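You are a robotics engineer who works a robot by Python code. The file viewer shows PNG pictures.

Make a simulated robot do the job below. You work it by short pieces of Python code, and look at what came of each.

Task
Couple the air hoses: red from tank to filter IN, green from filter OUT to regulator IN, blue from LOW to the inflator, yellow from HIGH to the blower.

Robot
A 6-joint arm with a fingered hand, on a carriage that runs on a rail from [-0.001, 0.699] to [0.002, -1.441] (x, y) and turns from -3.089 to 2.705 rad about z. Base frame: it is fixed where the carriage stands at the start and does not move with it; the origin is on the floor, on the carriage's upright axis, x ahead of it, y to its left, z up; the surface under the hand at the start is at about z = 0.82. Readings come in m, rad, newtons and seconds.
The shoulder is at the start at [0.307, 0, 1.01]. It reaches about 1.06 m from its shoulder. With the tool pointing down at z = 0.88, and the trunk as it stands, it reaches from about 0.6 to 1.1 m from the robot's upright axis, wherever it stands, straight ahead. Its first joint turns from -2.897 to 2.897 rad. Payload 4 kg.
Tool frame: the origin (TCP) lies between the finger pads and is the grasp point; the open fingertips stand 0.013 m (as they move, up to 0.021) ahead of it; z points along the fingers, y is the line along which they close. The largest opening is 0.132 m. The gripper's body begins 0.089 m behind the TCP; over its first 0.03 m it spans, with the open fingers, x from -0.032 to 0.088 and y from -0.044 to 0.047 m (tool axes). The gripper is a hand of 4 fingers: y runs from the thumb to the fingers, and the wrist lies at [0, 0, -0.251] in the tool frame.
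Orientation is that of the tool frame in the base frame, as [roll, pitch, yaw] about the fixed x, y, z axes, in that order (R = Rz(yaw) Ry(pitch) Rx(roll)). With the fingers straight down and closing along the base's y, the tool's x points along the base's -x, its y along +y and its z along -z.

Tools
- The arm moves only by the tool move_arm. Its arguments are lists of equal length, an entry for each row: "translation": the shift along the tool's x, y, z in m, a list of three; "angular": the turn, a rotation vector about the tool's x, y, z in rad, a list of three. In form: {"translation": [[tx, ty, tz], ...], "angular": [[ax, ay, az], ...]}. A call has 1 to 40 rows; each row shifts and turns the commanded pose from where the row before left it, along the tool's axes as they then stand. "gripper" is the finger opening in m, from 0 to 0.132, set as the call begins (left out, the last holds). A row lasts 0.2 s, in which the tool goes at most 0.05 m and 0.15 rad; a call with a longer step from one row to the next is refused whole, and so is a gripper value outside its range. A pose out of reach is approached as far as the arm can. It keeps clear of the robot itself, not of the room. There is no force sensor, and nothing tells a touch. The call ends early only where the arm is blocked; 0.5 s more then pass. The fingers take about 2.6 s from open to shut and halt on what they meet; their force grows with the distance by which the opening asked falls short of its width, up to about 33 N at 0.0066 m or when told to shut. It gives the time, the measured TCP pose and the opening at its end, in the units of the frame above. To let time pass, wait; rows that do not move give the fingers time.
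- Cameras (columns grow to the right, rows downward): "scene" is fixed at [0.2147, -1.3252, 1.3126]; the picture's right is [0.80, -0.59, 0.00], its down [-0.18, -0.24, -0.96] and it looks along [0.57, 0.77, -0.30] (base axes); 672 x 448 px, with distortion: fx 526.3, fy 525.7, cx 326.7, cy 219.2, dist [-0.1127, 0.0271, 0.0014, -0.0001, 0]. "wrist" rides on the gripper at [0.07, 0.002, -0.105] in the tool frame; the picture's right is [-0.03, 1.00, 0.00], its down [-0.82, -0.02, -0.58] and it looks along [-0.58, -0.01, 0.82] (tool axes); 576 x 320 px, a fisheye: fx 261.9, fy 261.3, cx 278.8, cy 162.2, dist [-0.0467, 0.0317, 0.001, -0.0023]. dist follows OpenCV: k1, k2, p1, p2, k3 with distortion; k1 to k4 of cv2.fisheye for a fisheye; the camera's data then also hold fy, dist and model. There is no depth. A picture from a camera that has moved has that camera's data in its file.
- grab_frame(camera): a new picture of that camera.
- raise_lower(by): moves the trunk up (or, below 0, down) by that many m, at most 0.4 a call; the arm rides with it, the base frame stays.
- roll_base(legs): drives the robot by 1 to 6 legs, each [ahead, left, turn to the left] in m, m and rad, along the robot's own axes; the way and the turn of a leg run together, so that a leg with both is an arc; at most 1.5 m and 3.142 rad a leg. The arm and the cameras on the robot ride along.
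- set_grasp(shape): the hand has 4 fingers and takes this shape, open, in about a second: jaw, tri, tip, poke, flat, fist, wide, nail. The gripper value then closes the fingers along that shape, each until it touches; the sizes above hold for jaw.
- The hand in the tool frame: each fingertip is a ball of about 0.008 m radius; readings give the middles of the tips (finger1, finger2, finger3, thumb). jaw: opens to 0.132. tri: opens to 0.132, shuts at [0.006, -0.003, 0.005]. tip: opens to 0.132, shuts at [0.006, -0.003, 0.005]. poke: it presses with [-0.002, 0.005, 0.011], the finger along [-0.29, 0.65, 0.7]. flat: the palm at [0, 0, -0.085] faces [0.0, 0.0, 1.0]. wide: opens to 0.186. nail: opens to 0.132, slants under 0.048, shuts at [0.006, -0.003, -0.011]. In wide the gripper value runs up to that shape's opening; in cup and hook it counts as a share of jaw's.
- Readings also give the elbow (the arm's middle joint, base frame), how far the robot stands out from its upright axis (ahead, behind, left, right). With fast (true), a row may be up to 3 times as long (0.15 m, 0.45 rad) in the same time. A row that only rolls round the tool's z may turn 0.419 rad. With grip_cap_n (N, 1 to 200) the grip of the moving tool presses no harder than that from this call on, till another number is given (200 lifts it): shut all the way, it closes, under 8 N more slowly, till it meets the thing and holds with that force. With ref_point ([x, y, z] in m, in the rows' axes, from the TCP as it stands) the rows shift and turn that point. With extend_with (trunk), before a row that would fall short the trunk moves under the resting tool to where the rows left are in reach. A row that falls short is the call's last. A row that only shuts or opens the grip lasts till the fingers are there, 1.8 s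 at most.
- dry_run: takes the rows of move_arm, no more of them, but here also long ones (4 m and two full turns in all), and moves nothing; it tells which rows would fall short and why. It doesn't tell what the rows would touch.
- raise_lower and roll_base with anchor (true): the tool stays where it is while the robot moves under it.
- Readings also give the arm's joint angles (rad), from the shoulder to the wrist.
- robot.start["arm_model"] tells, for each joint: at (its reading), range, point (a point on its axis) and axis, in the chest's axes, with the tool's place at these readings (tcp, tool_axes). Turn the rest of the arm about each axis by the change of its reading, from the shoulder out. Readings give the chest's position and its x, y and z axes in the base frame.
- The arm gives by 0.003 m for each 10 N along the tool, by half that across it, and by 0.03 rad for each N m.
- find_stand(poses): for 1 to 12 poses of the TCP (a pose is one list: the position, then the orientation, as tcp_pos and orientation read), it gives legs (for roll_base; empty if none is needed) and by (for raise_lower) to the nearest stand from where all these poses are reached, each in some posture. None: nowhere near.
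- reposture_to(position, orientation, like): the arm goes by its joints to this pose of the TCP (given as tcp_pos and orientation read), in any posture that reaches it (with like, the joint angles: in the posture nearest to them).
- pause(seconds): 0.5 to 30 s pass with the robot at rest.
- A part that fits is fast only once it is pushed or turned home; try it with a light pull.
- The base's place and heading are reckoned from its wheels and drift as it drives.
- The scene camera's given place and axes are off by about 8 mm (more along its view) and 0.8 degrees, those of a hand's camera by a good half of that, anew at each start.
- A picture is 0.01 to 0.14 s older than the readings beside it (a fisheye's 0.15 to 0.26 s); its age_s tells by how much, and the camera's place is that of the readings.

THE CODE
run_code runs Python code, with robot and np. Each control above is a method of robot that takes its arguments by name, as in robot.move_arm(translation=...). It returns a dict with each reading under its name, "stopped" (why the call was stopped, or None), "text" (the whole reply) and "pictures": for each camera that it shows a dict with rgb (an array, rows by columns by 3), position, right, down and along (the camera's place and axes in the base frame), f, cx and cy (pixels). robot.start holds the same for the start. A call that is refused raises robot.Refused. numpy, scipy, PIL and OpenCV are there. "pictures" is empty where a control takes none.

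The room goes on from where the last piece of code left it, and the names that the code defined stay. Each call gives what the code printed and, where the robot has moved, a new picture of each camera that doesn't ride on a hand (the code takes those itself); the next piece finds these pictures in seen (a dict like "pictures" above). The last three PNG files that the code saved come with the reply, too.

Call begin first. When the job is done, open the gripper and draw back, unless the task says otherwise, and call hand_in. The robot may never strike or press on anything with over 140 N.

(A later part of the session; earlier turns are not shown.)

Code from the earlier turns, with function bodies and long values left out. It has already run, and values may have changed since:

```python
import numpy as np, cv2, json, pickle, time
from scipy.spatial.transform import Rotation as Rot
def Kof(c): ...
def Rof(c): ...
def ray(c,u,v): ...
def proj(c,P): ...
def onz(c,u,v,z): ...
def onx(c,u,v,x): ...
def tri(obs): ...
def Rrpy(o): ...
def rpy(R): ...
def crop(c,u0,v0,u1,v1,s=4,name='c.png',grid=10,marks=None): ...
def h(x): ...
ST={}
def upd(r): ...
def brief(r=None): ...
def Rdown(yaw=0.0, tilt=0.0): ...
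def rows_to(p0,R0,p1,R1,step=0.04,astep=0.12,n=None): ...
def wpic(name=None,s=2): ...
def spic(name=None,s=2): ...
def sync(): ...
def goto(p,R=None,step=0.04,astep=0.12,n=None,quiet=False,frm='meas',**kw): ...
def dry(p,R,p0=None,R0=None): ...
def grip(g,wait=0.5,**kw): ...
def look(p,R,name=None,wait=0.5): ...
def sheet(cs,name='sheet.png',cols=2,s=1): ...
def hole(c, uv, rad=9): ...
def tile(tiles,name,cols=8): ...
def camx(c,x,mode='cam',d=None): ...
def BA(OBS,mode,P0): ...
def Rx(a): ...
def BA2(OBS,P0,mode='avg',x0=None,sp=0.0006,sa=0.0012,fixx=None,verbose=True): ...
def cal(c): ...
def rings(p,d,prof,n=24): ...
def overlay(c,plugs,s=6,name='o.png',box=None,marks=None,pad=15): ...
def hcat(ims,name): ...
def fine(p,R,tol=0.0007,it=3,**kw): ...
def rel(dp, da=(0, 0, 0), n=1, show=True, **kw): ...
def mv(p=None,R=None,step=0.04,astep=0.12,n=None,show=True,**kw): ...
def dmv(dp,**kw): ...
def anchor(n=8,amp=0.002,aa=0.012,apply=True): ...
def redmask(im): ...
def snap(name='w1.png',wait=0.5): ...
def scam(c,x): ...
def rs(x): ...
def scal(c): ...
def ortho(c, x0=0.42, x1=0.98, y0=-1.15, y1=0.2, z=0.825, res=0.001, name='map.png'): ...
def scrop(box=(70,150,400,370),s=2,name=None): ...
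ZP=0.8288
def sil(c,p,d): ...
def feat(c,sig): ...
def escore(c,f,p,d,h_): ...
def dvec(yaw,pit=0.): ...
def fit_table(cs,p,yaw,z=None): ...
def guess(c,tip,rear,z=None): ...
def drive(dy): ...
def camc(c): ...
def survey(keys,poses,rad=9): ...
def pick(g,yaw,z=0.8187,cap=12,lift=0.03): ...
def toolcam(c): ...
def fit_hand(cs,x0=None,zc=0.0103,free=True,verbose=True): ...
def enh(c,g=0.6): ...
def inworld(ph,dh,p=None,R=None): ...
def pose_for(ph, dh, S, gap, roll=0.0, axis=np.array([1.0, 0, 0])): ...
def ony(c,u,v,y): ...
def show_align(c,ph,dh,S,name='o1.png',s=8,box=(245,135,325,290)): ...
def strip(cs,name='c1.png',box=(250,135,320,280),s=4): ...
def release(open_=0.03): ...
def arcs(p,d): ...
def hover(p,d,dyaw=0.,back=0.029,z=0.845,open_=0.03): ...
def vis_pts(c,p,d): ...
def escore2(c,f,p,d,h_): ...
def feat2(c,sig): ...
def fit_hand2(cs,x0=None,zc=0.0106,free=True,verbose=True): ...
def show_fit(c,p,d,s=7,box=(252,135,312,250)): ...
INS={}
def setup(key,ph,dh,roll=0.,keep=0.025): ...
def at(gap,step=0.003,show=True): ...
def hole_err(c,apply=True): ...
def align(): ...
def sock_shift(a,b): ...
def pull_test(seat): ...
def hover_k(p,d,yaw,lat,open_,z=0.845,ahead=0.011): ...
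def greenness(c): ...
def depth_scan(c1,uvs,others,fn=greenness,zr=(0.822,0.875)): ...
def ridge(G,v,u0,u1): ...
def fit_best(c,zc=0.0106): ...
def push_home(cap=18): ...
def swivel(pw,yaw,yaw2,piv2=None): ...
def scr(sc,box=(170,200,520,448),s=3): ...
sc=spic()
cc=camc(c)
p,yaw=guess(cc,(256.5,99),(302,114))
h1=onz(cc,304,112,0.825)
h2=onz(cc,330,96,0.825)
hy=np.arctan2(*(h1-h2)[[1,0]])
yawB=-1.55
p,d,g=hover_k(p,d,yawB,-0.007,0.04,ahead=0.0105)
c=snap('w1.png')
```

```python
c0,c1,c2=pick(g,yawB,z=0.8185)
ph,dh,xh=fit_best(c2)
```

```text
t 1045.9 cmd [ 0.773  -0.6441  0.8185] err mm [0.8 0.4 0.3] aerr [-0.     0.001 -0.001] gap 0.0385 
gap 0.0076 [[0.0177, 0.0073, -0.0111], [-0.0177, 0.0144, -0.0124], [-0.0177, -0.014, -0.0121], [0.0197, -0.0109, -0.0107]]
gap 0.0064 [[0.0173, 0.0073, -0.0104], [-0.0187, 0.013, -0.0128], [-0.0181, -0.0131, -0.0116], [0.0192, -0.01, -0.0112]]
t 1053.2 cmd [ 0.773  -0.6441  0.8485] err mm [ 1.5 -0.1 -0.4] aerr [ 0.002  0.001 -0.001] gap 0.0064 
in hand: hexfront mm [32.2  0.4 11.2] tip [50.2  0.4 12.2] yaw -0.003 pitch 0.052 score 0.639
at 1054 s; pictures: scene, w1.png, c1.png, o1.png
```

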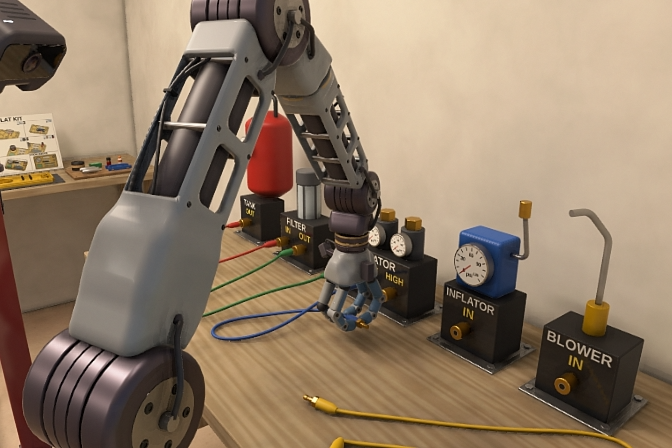

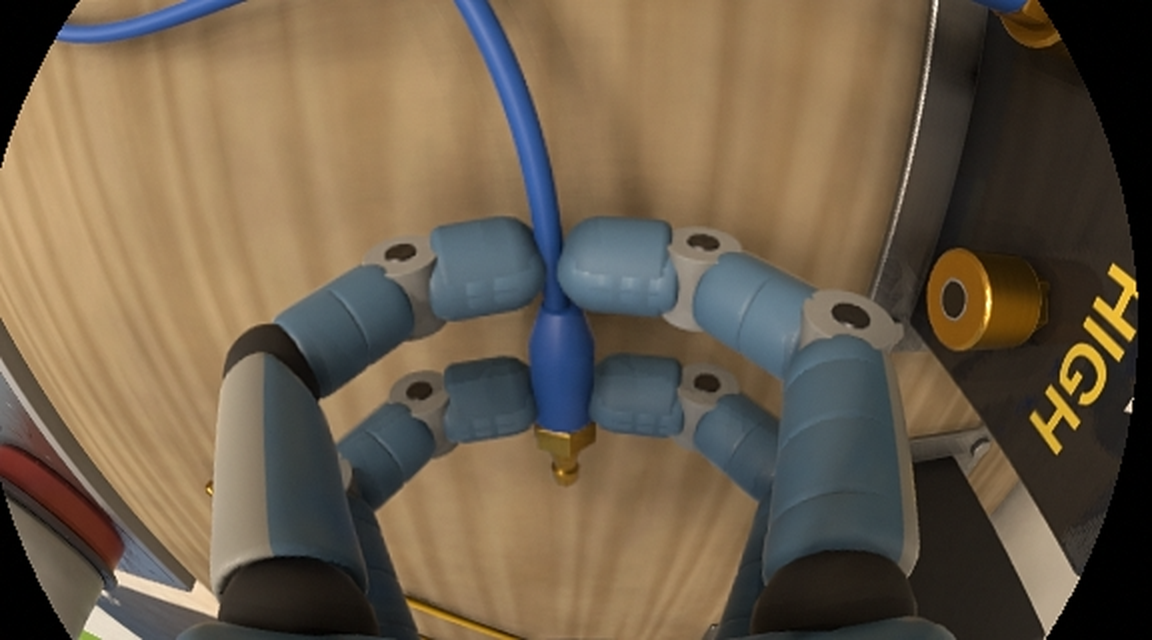

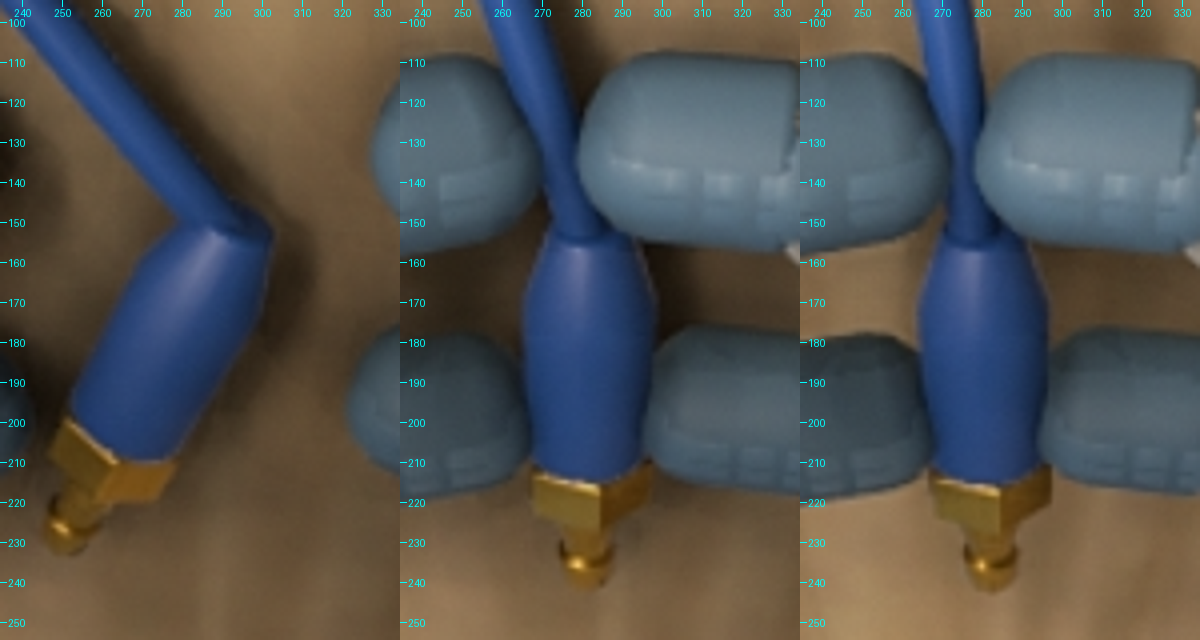

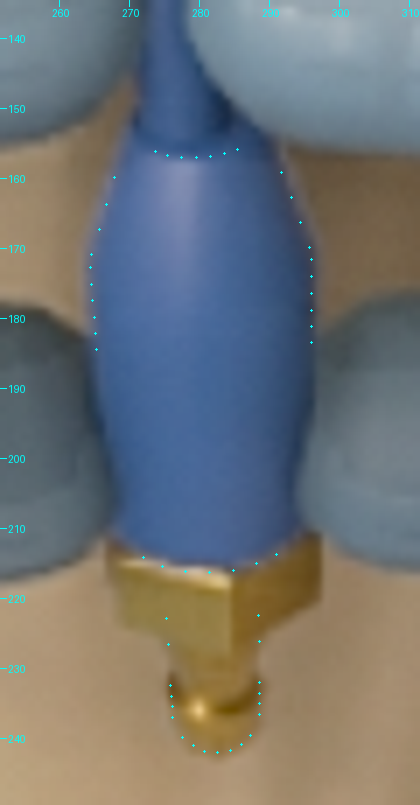

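```python
mv([0.76,-0.68,0.88],Rdown(-1.1),step=0.008,astep=0.06); s1=spic()
mv([0.755,-0.73,0.89],Rdown(-0.5),step=0.008,astep=0.06); s2=spic()
Rr=Rot.from_rotvec([-0.4,0,0]).as_matrix()
mv([0.76,-0.77,0.89],Rr@Rdown(-0.1),step=0.008,astep=0.06); c=snap('w1.png'); s3=spic()
hcat([scr(s,box=(180,240,480,400),s=2) for s in (s1,s2,s3)],'s1.png')
```

```text
t 1055.7 cmd [ 0.76 -0.68  0.88] err mm [ 0.2 -0.6 -1.4] aerr [ 0.002 -0.005 -0.003] gap 0.0058 
t 1058.1 cmd [ 0.755 -0.73   0.89 ] err mm [ 1.7  0.7 -1.6] aerr [ 0.001 -0.003  0.002] gap 0.0053 
t 1060.6 cmd [ 0.76 -0.77  0.89] err mm [ 1.8  0.  -1.6] aerr [ 0.002 -0.006  0.004] gap 0.0052
at 1061 s; pictures: scene, w1.png, s1.png
```

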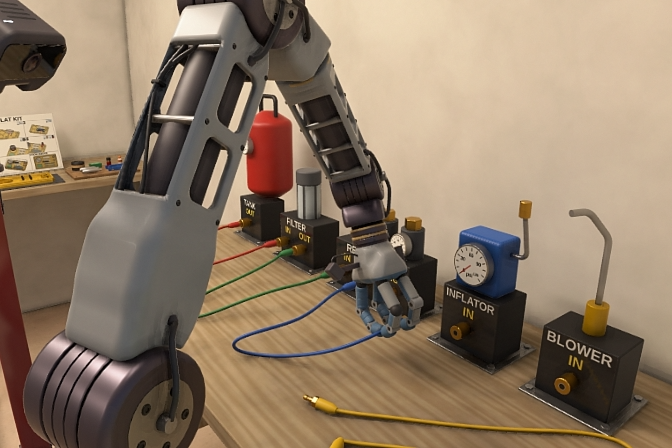

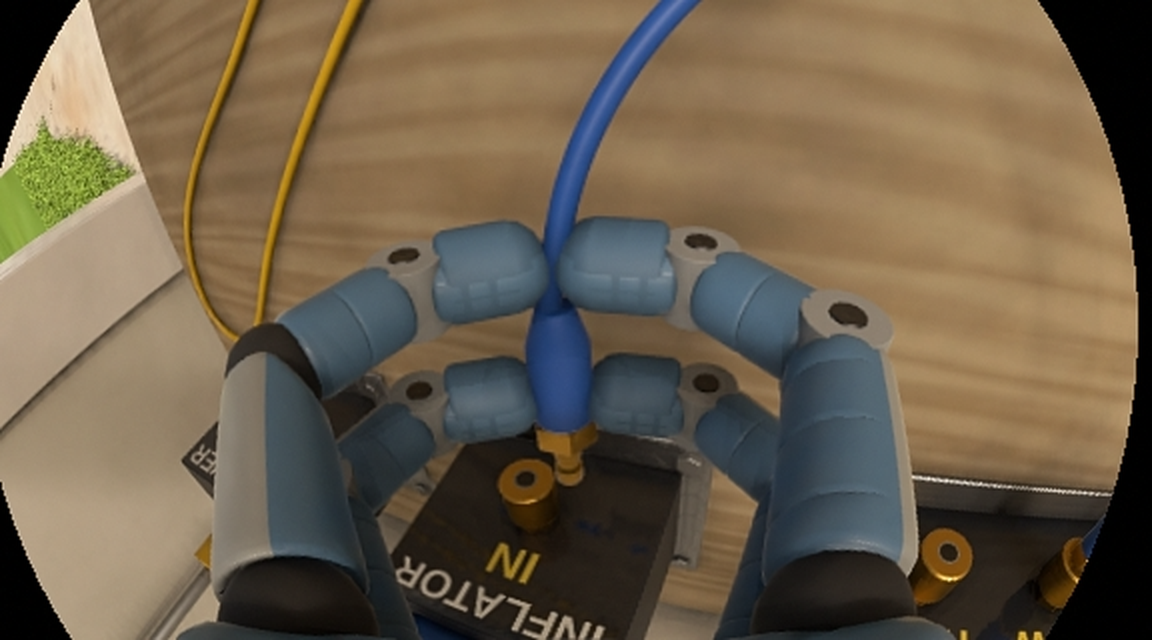

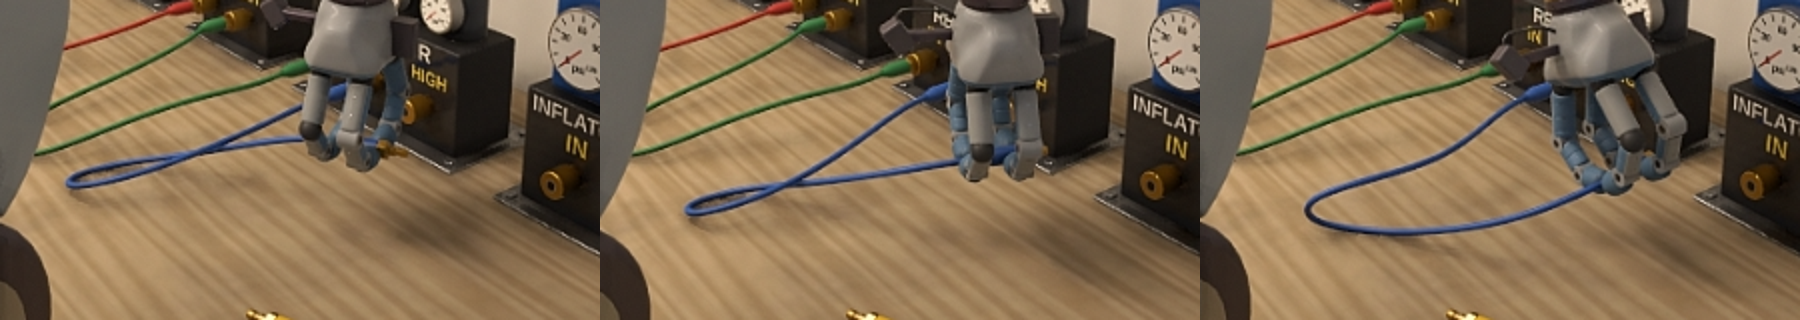

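```python
ph,dh,xh=fit_best(c)
setup('infl',ph,dh,roll=-0.55,keep=0.03)
at(0.045,step=0.008)
c=align(); ph2_,dh2_,xh2=fit_best(c)
scr(spic(),box=(330,170,560,380),s=4).save('s1.png')
```

```text
in hand: hexfront mm [32.7  1.2 11.3] tip [50.7  2.1 12.3] yaw 0.049 pitch 0.057 score 0.683
t 1063.2 cmd [ 0.7724 -0.8151  0.8601] err mm [ 1.4  0.8 -0.9] aerr [0.001 0.001 0.001] gap 0.0052 
anchor mean mm [ 0.83  0.29 -1.06] rad [ 0.0029 -0.0036 -0.    ] sd [0.75 0.4  0.69] [0.0028 0.0017 0.0014]
hole px [286.776  258.7899] expected [287.3883 258.3837] area 178.25 -> mm [ 0.   -0.18  0.47]
t 1070.4 cmd [ 0.8054 -0.8151  0.8601] err mm [-0.2 -0.5 -0.7] aerr [0.    0.003 0.001] gap 0.0052 
hole px [287.5969 252.9976] expected [286.6398 251.3153] area 192.6875 -> mm [0.   1.2  0.87]
t 1071.5 cmd [ 0.8074 -0.8139  0.8608] err mm [-1.1  0.2 -0.8] aerr [0.    0.002 0.001] gap 0.0052 
hole px [284.6402 250.4602] expected [286.4432 249.458 ] area 197.5 -> mm [ 0.   -0.58  1.19]
in hand: hexfront mm [32.9  1.5 11.4] tip [50.8  2.6 12.6] yaw 0.063 pitch 0.067 score 0.578
at 1072 s; pictures: scene, w1.png, o1.png, s1.png
```

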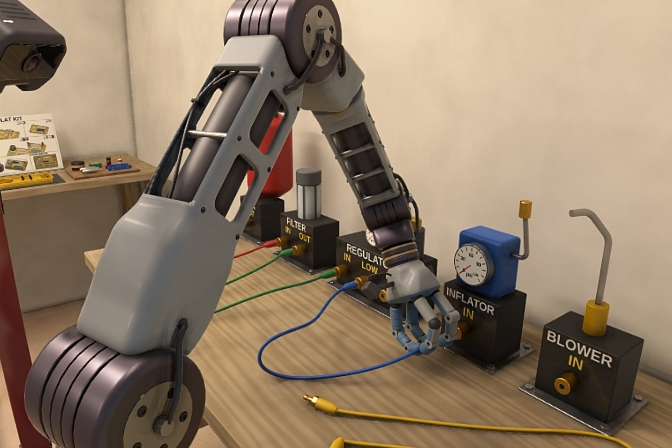

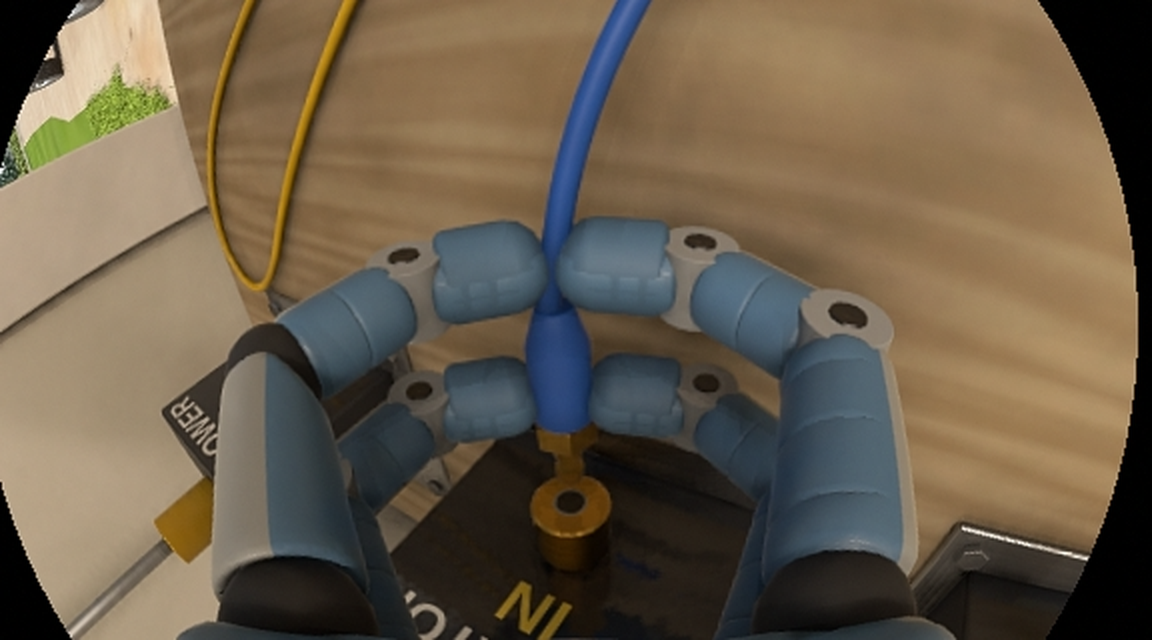

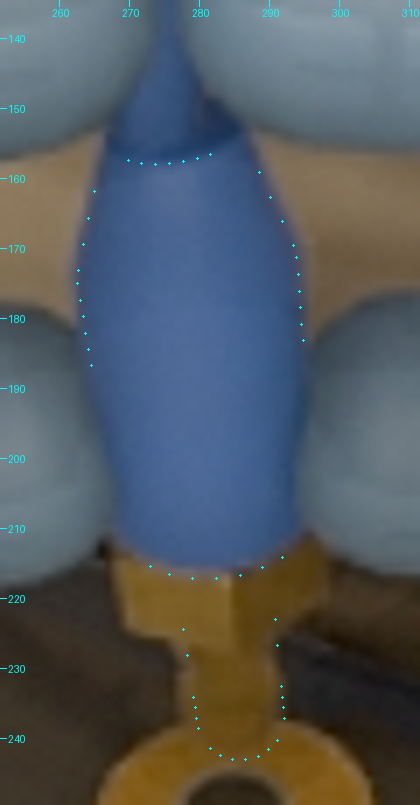

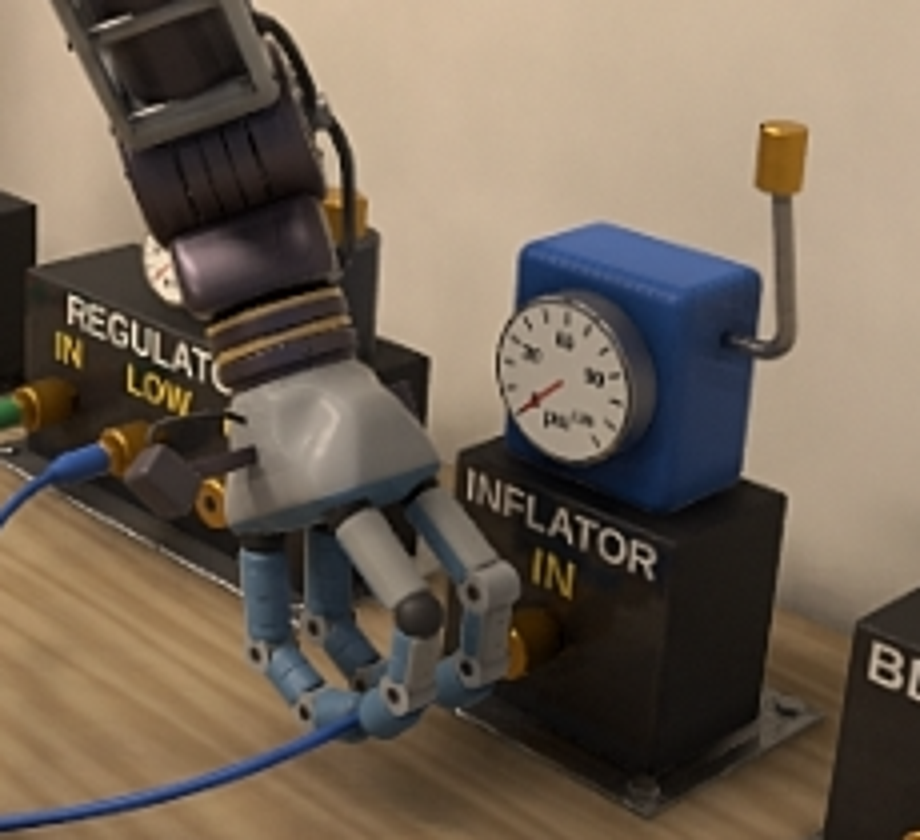

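```python
INS['S']+=np.array([0,-0.0002,0.0004])
cs=[]
for gap in [0.003,-0.002,-0.006]:
    at(gap); cs.append(snap(None))
strip(cs)
```

```text
t 1072.9 cmd [ 0.8144 -0.8141  0.8612] err mm [ 0.9 -0.8 -0.6] aerr [0.    0.003 0.001] gap 0.0052 
t 1074.3 cmd [ 0.8194 -0.8141  0.8612] err mm [-0.1  0.1 -0.3] aerr [0.    0.002 0.001] gap 0.0052 
t 1075.6 cmd [ 0.8234 -0.8141  0.8612] err mm [-0.7 -1.8 -0.6] aerr [0.    0.003 0.001] gap 0.0054
at 1076 s; pictures: scene, c1.png
```

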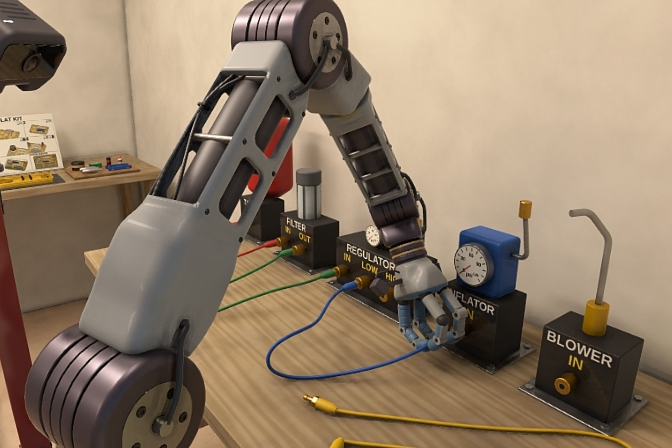

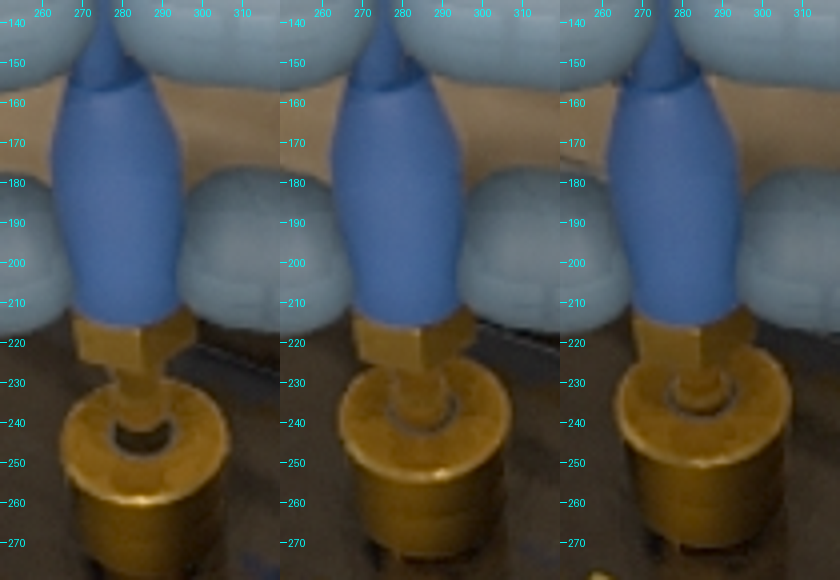

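```python
cs=push_home()
scr(spic(),box=(330,170,560,380),s=4).save('s1.png')
```

```text
t 1076.6 cmd [ 0.8264 -0.8141  0.8612] err mm [-1.3 -1.2 -0.1] aerr [ 0.     0.003 -0.   ] gap 0.0054 
t 1077.2 cmd [ 0.8294 -0.8141  0.8612] err mm [-0.3 -0.1 -0.6] aerr [ 0.     0.003 -0.   ] gap 0.0054 
t 1077.6 cmd [ 0.8324 -0.8141  0.8612] err mm [-1.1 -1.  -2. ] aerr [-0.002  0.002  0.001] gap 0.0054 
gap 0.0045 [[0.0173, 0.0073, -0.0104], [-0.0182, 0.0118, -0.0116], [-0.018, -0.0123, -0.0116], [0.0176, -0.0091, -0.0113]]
t 1079.7 cmd [ 0.8354 -0.8141  0.8612] err mm [-3.6 -1.8 -1.2] aerr [-0.     0.007  0.001] gap 0.0045 
    socket shift px [-0.7621 -1.3478]
t 1080.7 cmd [ 0.8374 -0.8141  0.8612] err mm [-4.5 -0.1 -1.7] aerr [-0.     0.005  0.001] gap 0.0048 
    socket shift px [-0.3071 -0.325 ]
t 1081.9 cmd [ 0.8394 -0.8141  0.8612] err mm [-4.6 -1.5 -0.9] aerr [-0.002  0.006  0.002] gap 0.0048 
    socket shift px [ 0.072  -1.4322]
t 1082.9 cmd [ 0.8414 -0.8141  0.8612] err mm [-3.3 -0.8 -0.7] aerr [-0.002  0.006  0.002] gap 0.0048 
    socket shift px [-0.2967 -2.968 ]
t 1083.8 cmd [ 0.8429 -0.8141  0.8612] err mm [-5.  -0.1 -1.6] aerr [-0.002  0.006  0.002] gap 0.0048 
    socket shift px [-0.1855 -0.9082]
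t 1084.7 cmd [ 0.8444 -0.8141  0.8612] err mm [-6.1  0.1 -2.1] aerr [-0.004  0.006  0.002] gap 0.0048 
    socket shift px [-0.6828  0.0949]
seat gap est -0.020882515450230763
at 1085 s; pictures: scene, c1.png, s1.png
```

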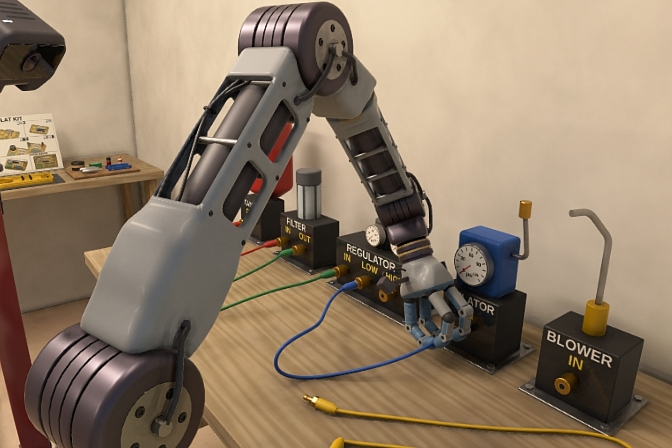

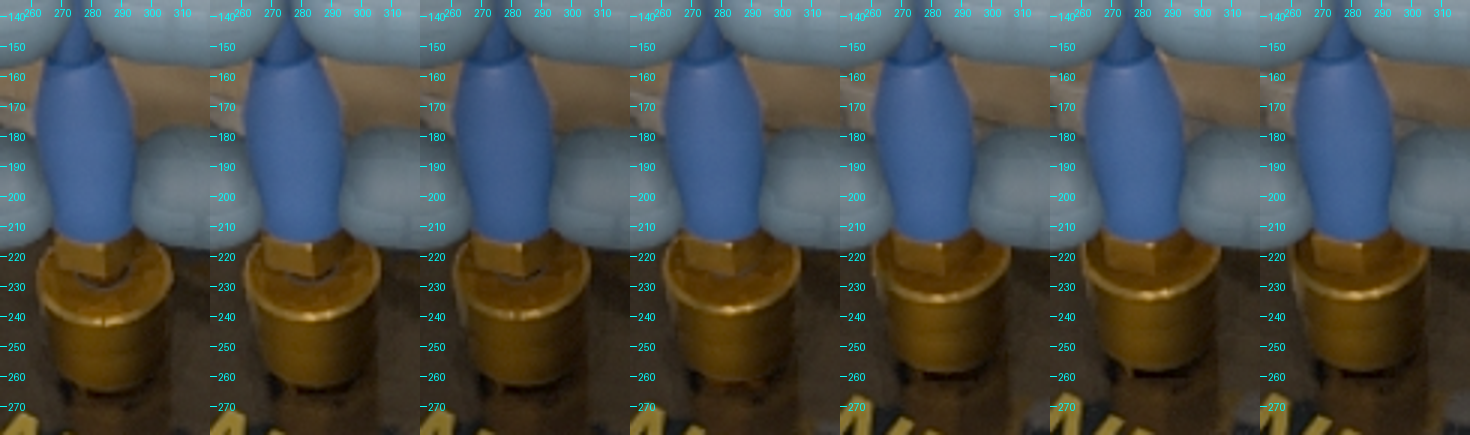

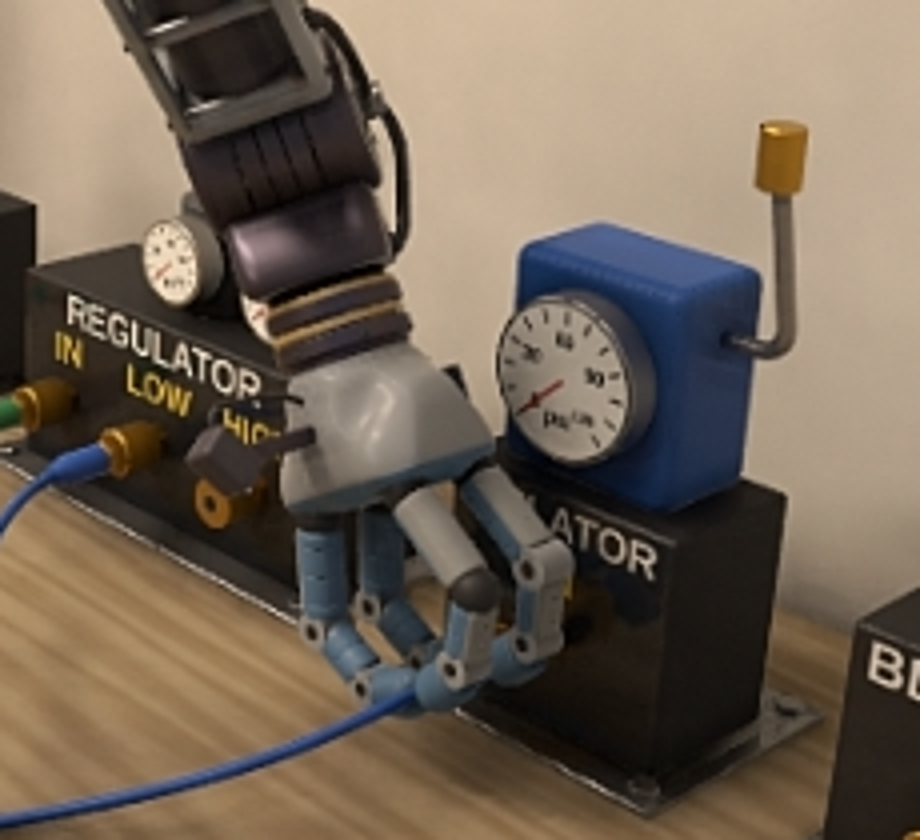

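```python
pull_test(INS['seat'])
```

```text
t 1085.9 cmd [ 0.8383 -0.8141  0.8612] err mm [-0.9  0.1 -1.7] aerr [-0.002  0.003  0.001] gap 0.0048 
t 1087.0 cmd [ 0.8353 -0.8141  0.8612] err mm [ 1.3 -0.6 -1.3] aerr [ 0.001  0.003 -0.001] gap 0.0047 
t 1087.9 cmd [ 0.8383 -0.8141  0.8612] err mm [-1.5 -0.6 -1.2] aerr [ 0.002  0.005 -0.001] gap 0.0047 
shift on pull [0.1386 0.0595] back [ 0.1968 -0.2659]
at 1088 s; pictures: scene, c2.png
```

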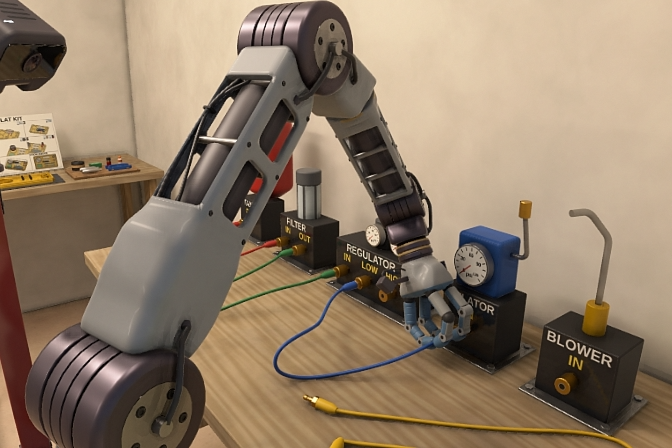

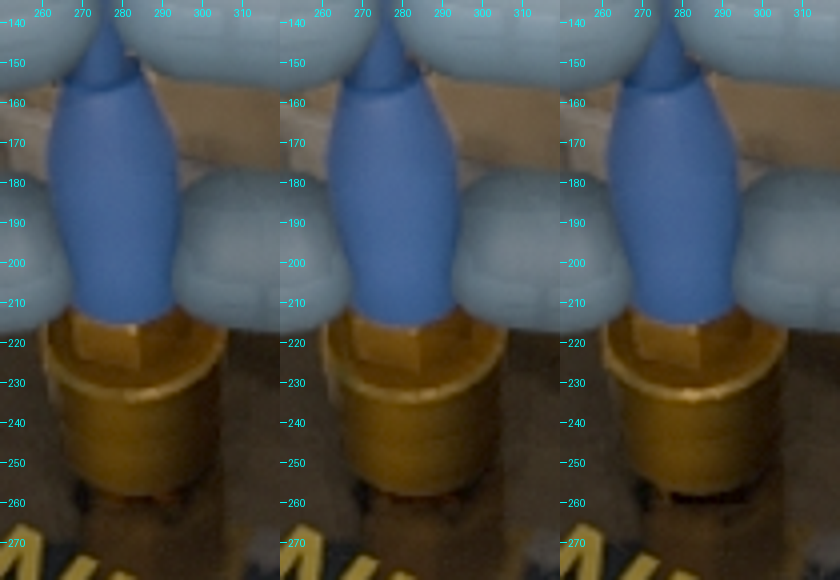

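```python
release()
mv([0.74,-0.78,0.96],Rr@Rdown(0),step=0.02)
mv([0.68,-0.86,1.05],Rdown(0,0.0),step=0.02)
c=snap('w1.png'); sc=spic()
Rv=Rdown(-0.9)
mv([0.70,-0.95,1.08],Rv,step=0.03); c2=snap('w2.png')
ortho(camc(c2),0.42,0.98,-1.25,-0.55,res=0.0007,name='map.png')
```

```text
gap 0.0311 [[0.0179, 0.0231, -0.0102], [-0.0184, 0.0236, -0.0116], [-0.0177, -0.0232, -0.0102], [0.0184, -0.0233, -0.0109]]
t 1094.3 cmd [ 0.74 -0.78  0.96] err mm [-0.1  0.7 -1.5] aerr [-0.003 -0.001 -0.004] gap 0.0311 
t 1096.1 cmd [ 0.68 -0.86  1.05] err mm [-0.4 -0.9 -0.6] aerr [-0.001  0.002  0.002] gap 0.0311 
t 1098.5 cmd [ 0.7  -0.95  1.08] err mm [-1.8 -0.3 -1.4] aerr [ 0.003 -0.002  0.   ] gap 0.0311
at 1099 s; pictures: scene, w1.png, w2.png, map.png
```

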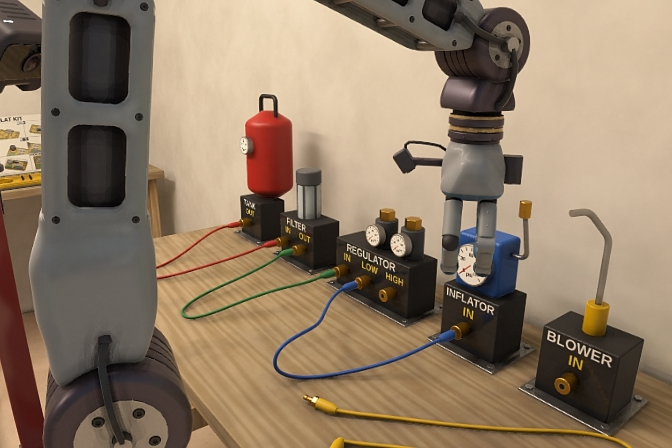

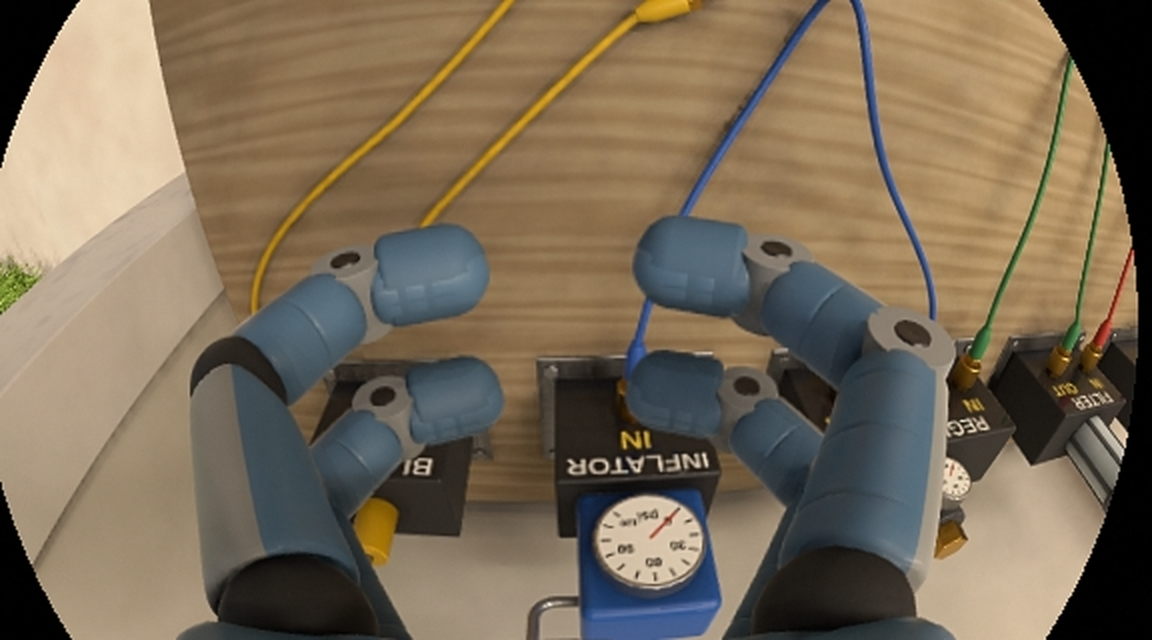

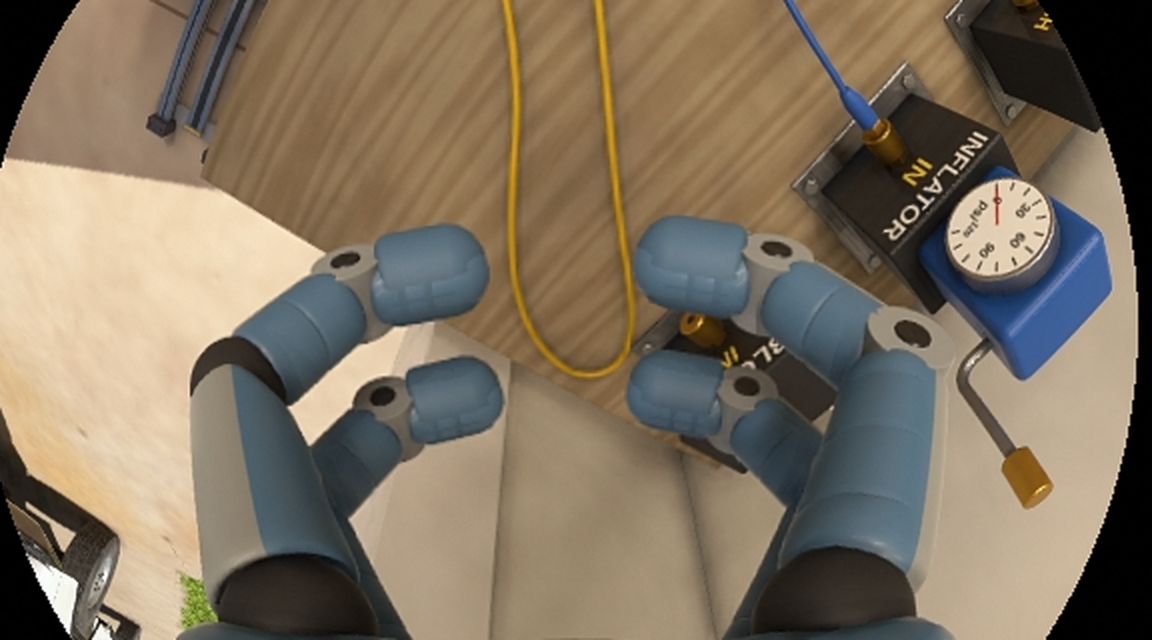

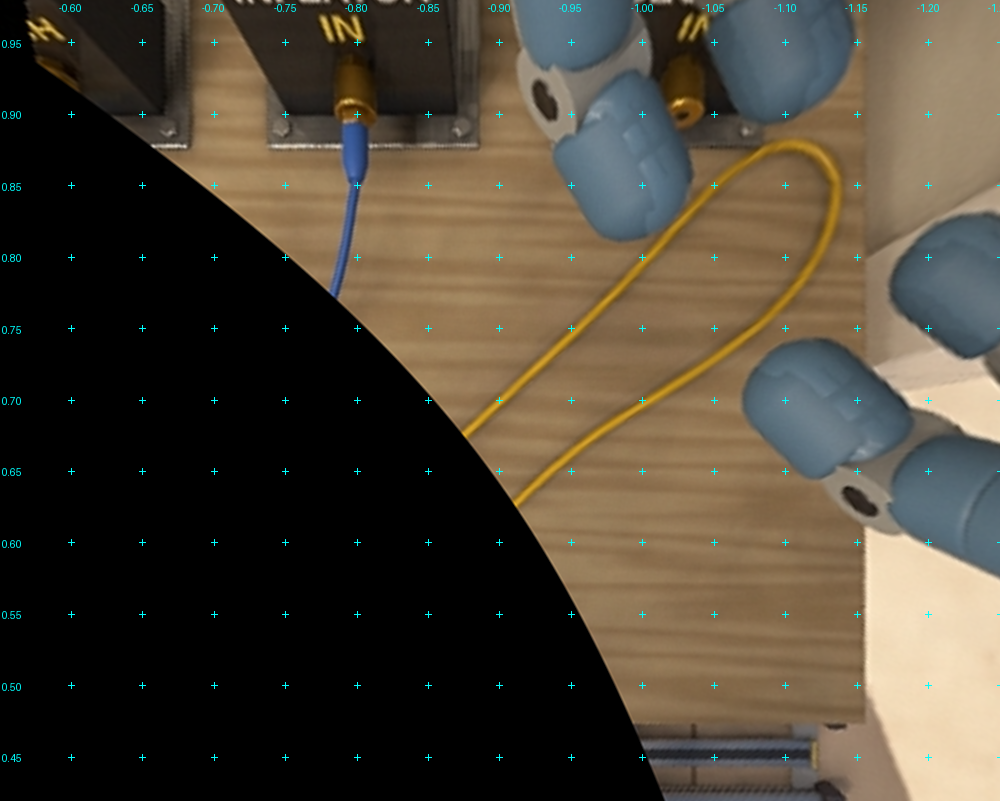

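```python
mv([0.63,-0.66,1.0],Rdown(0.6),step=0.035)
drive(-0.22)
mv([0.64,-0.86,0.98],Rdown(1.4),step=0.03)
c=snap('w1.png')
ortho(camc(c),0.42,0.85,-1.05,-0.55,res=0.0005,name='map.png'); print(ST['r']['joint angles'])
```

```text
t 1102.0 cmd [ 0.63 -0.66  1.  ] err mm [ 0.   0.5 -2. ] aerr [-0.     0.003  0.003] gap 0.0311 
t 1103.5 p [0.6291, -0.8801, 0.998] o [3.137, -0.002, -2.54] gap 0.0311 stopped None q [-0.56, 0.031, 0.0, 2.152, 0.005, 0.962, -1.597]
[0.0026, -1.0956, 0.019]
anchor mean mm [-0.38 -0.28  0.08] rad [-0.001   0.0007  0.002 ] sd [0.8  1.12 0.46] [0.0011 0.0013 0.0014]
t 1109.0 cmd [ 0.64 -0.86  0.98] err mm [-0.9  0.   0.9] aerr [-0.     0.006 -0.001] gap 0.0311 
[-0.588, 0.096, 0.0, 2.128, 0.005, 0.92, -2.365]
at 1109 s; pictures: scene, w1.png, map.png
```

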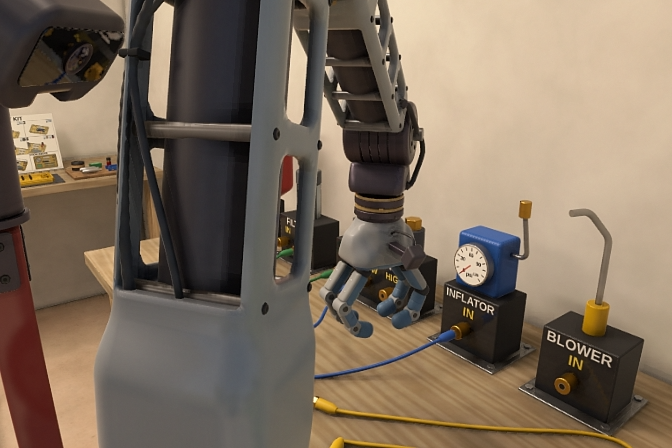

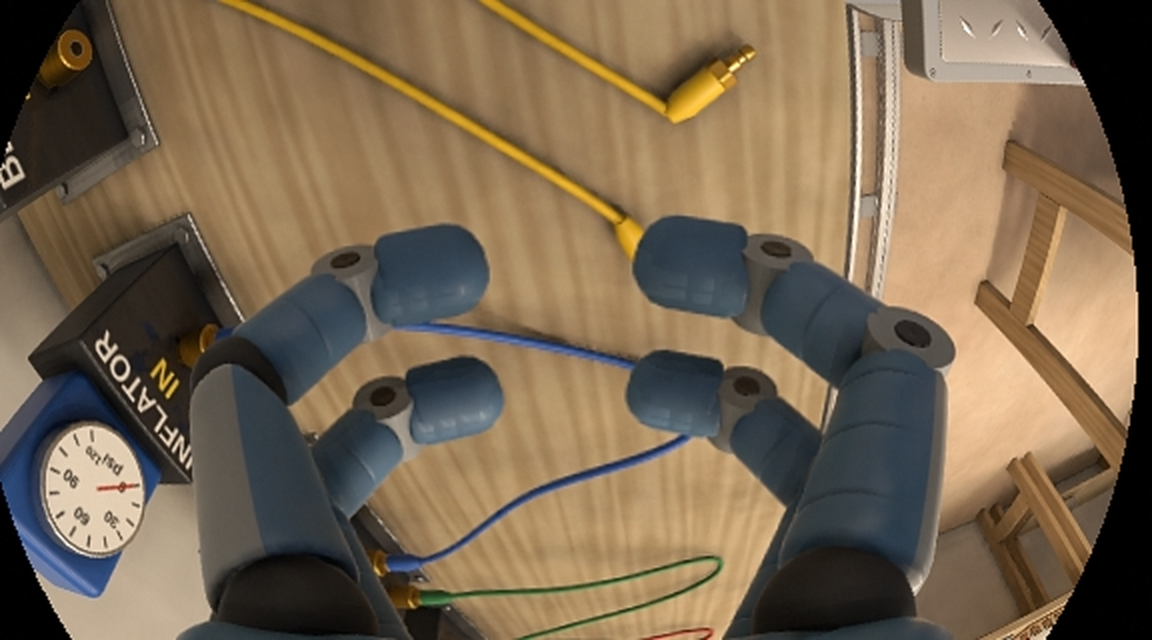

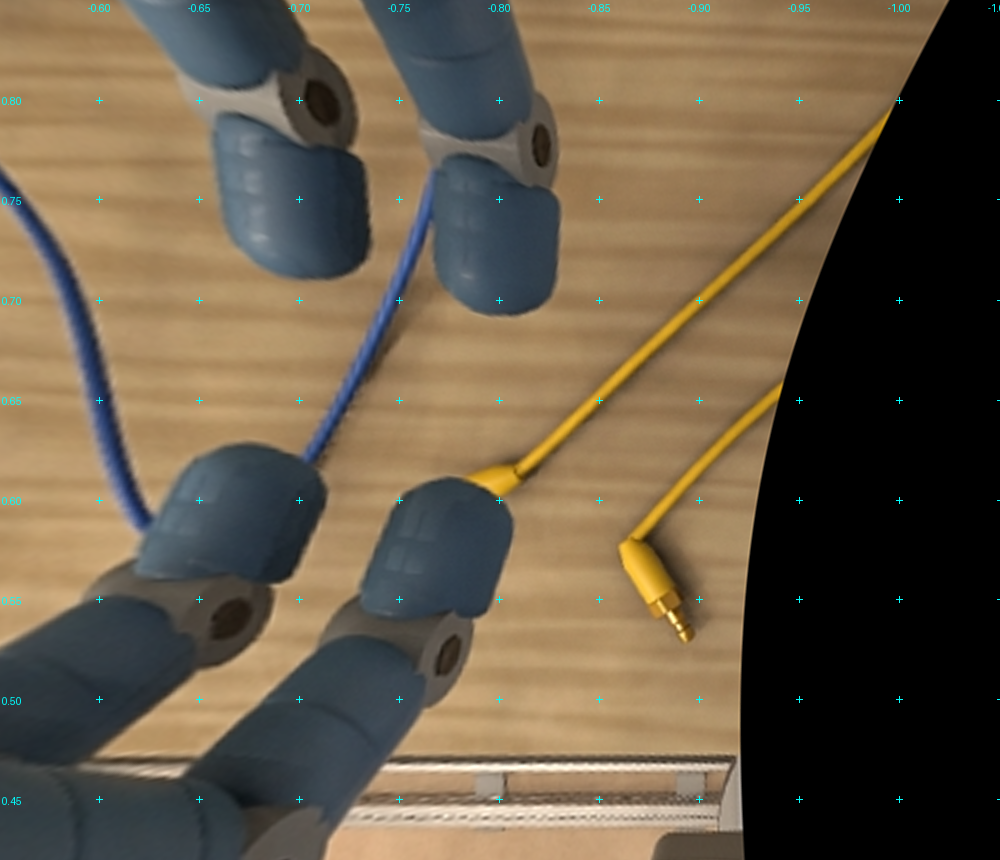

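```python
yawB=2.02
p=np.array([0.613,-0.811,ZP])+0.04*dvec(1.85); d=dvec(1.85)
mv([0.61,-0.80,0.92],Rdown(yawB),step=0.02,astep=0.12,gripper=0.034)
p,d,g=hover_k(p,d,yawB,-0.003,0.032,ahead=0.0105)
c=snap('w1.png'); overlay(camc(c),[(p,d)],name='o1.png',s=5); print(g,ST['r']['joint angles'])
```

```text
t 1111.1 cmd [ 0.61 -0.8   0.92] err mm [ 1.  -1.4 -2.3] aerr [-0.002 -0.    -0.002] gap 0.0328 
anchor mean mm [ 0.86  0.02 -0.02] rad [-0.0032 -0.0011 -0.0024] sd [0.42 0.43 0.66] [0.0006 0.0012 0.0014]
plug hexfront [ 0.5993 -0.7736  0.8288] yaw 1.935 score 0.692
[ 0.6117 -0.8002  0.8288] [-0.744, 0.356, 0.0, 2.225, 0.01, 0.562, -2.843]
at 1119 s; pictures: scene, w1.png, o1.png
```

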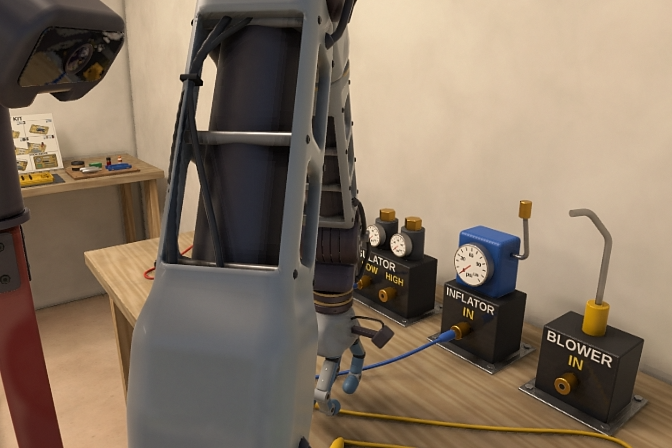

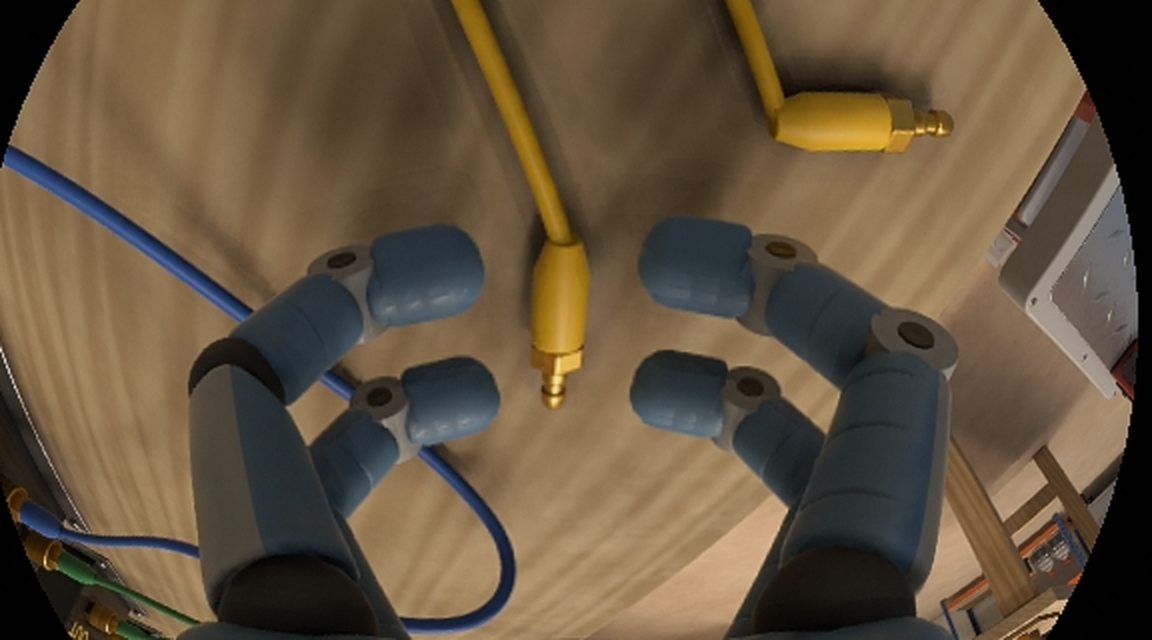

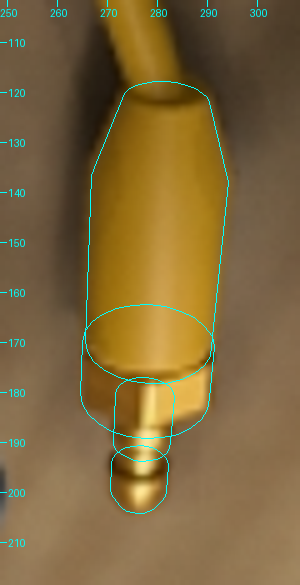

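```python
piv=p-0.04*d; g=piv+0.0105*dvec(yawB)-0.0015*dvec(yawB+np.pi/2)
c0,c1,c2=pick(g,yawB,z=0.8185)
ph,dh,xh=fit_best(c2)
```

```text
t 1120.3 cmd [ 0.6103 -0.8009  0.8185] err mm [-0.6 -0.6 -0.2] aerr [0.002 0.006 0.005] gap 0.0332 
gap 0.0065 [[0.0176, 0.0068, -0.0097], [-0.0185, 0.0139, -0.012], [-0.0185, -0.0145, -0.0108], [0.0181, -0.0116, -0.0096]]
gap 0.0067 [[0.0176, 0.0068, -0.0097], [-0.0186, 0.0132, -0.0106], [-0.0177, -0.0134, -0.0104], [0.0181, -0.0116, -0.0096]]
t 1127.2 cmd [ 0.6103 -0.8009  0.8485] err mm [-1.9 -0.3  0.5] aerr [0.002 0.006 0.005] gap 0.0067 
in hand: hexfront mm [29.7  0.2 11.2] tip [47.7  0.8 12.1] yaw 0.030 pitch 0.049 score 0.702
at 1128 s; pictures: scene, w1.png, c1.png, o1.png
```

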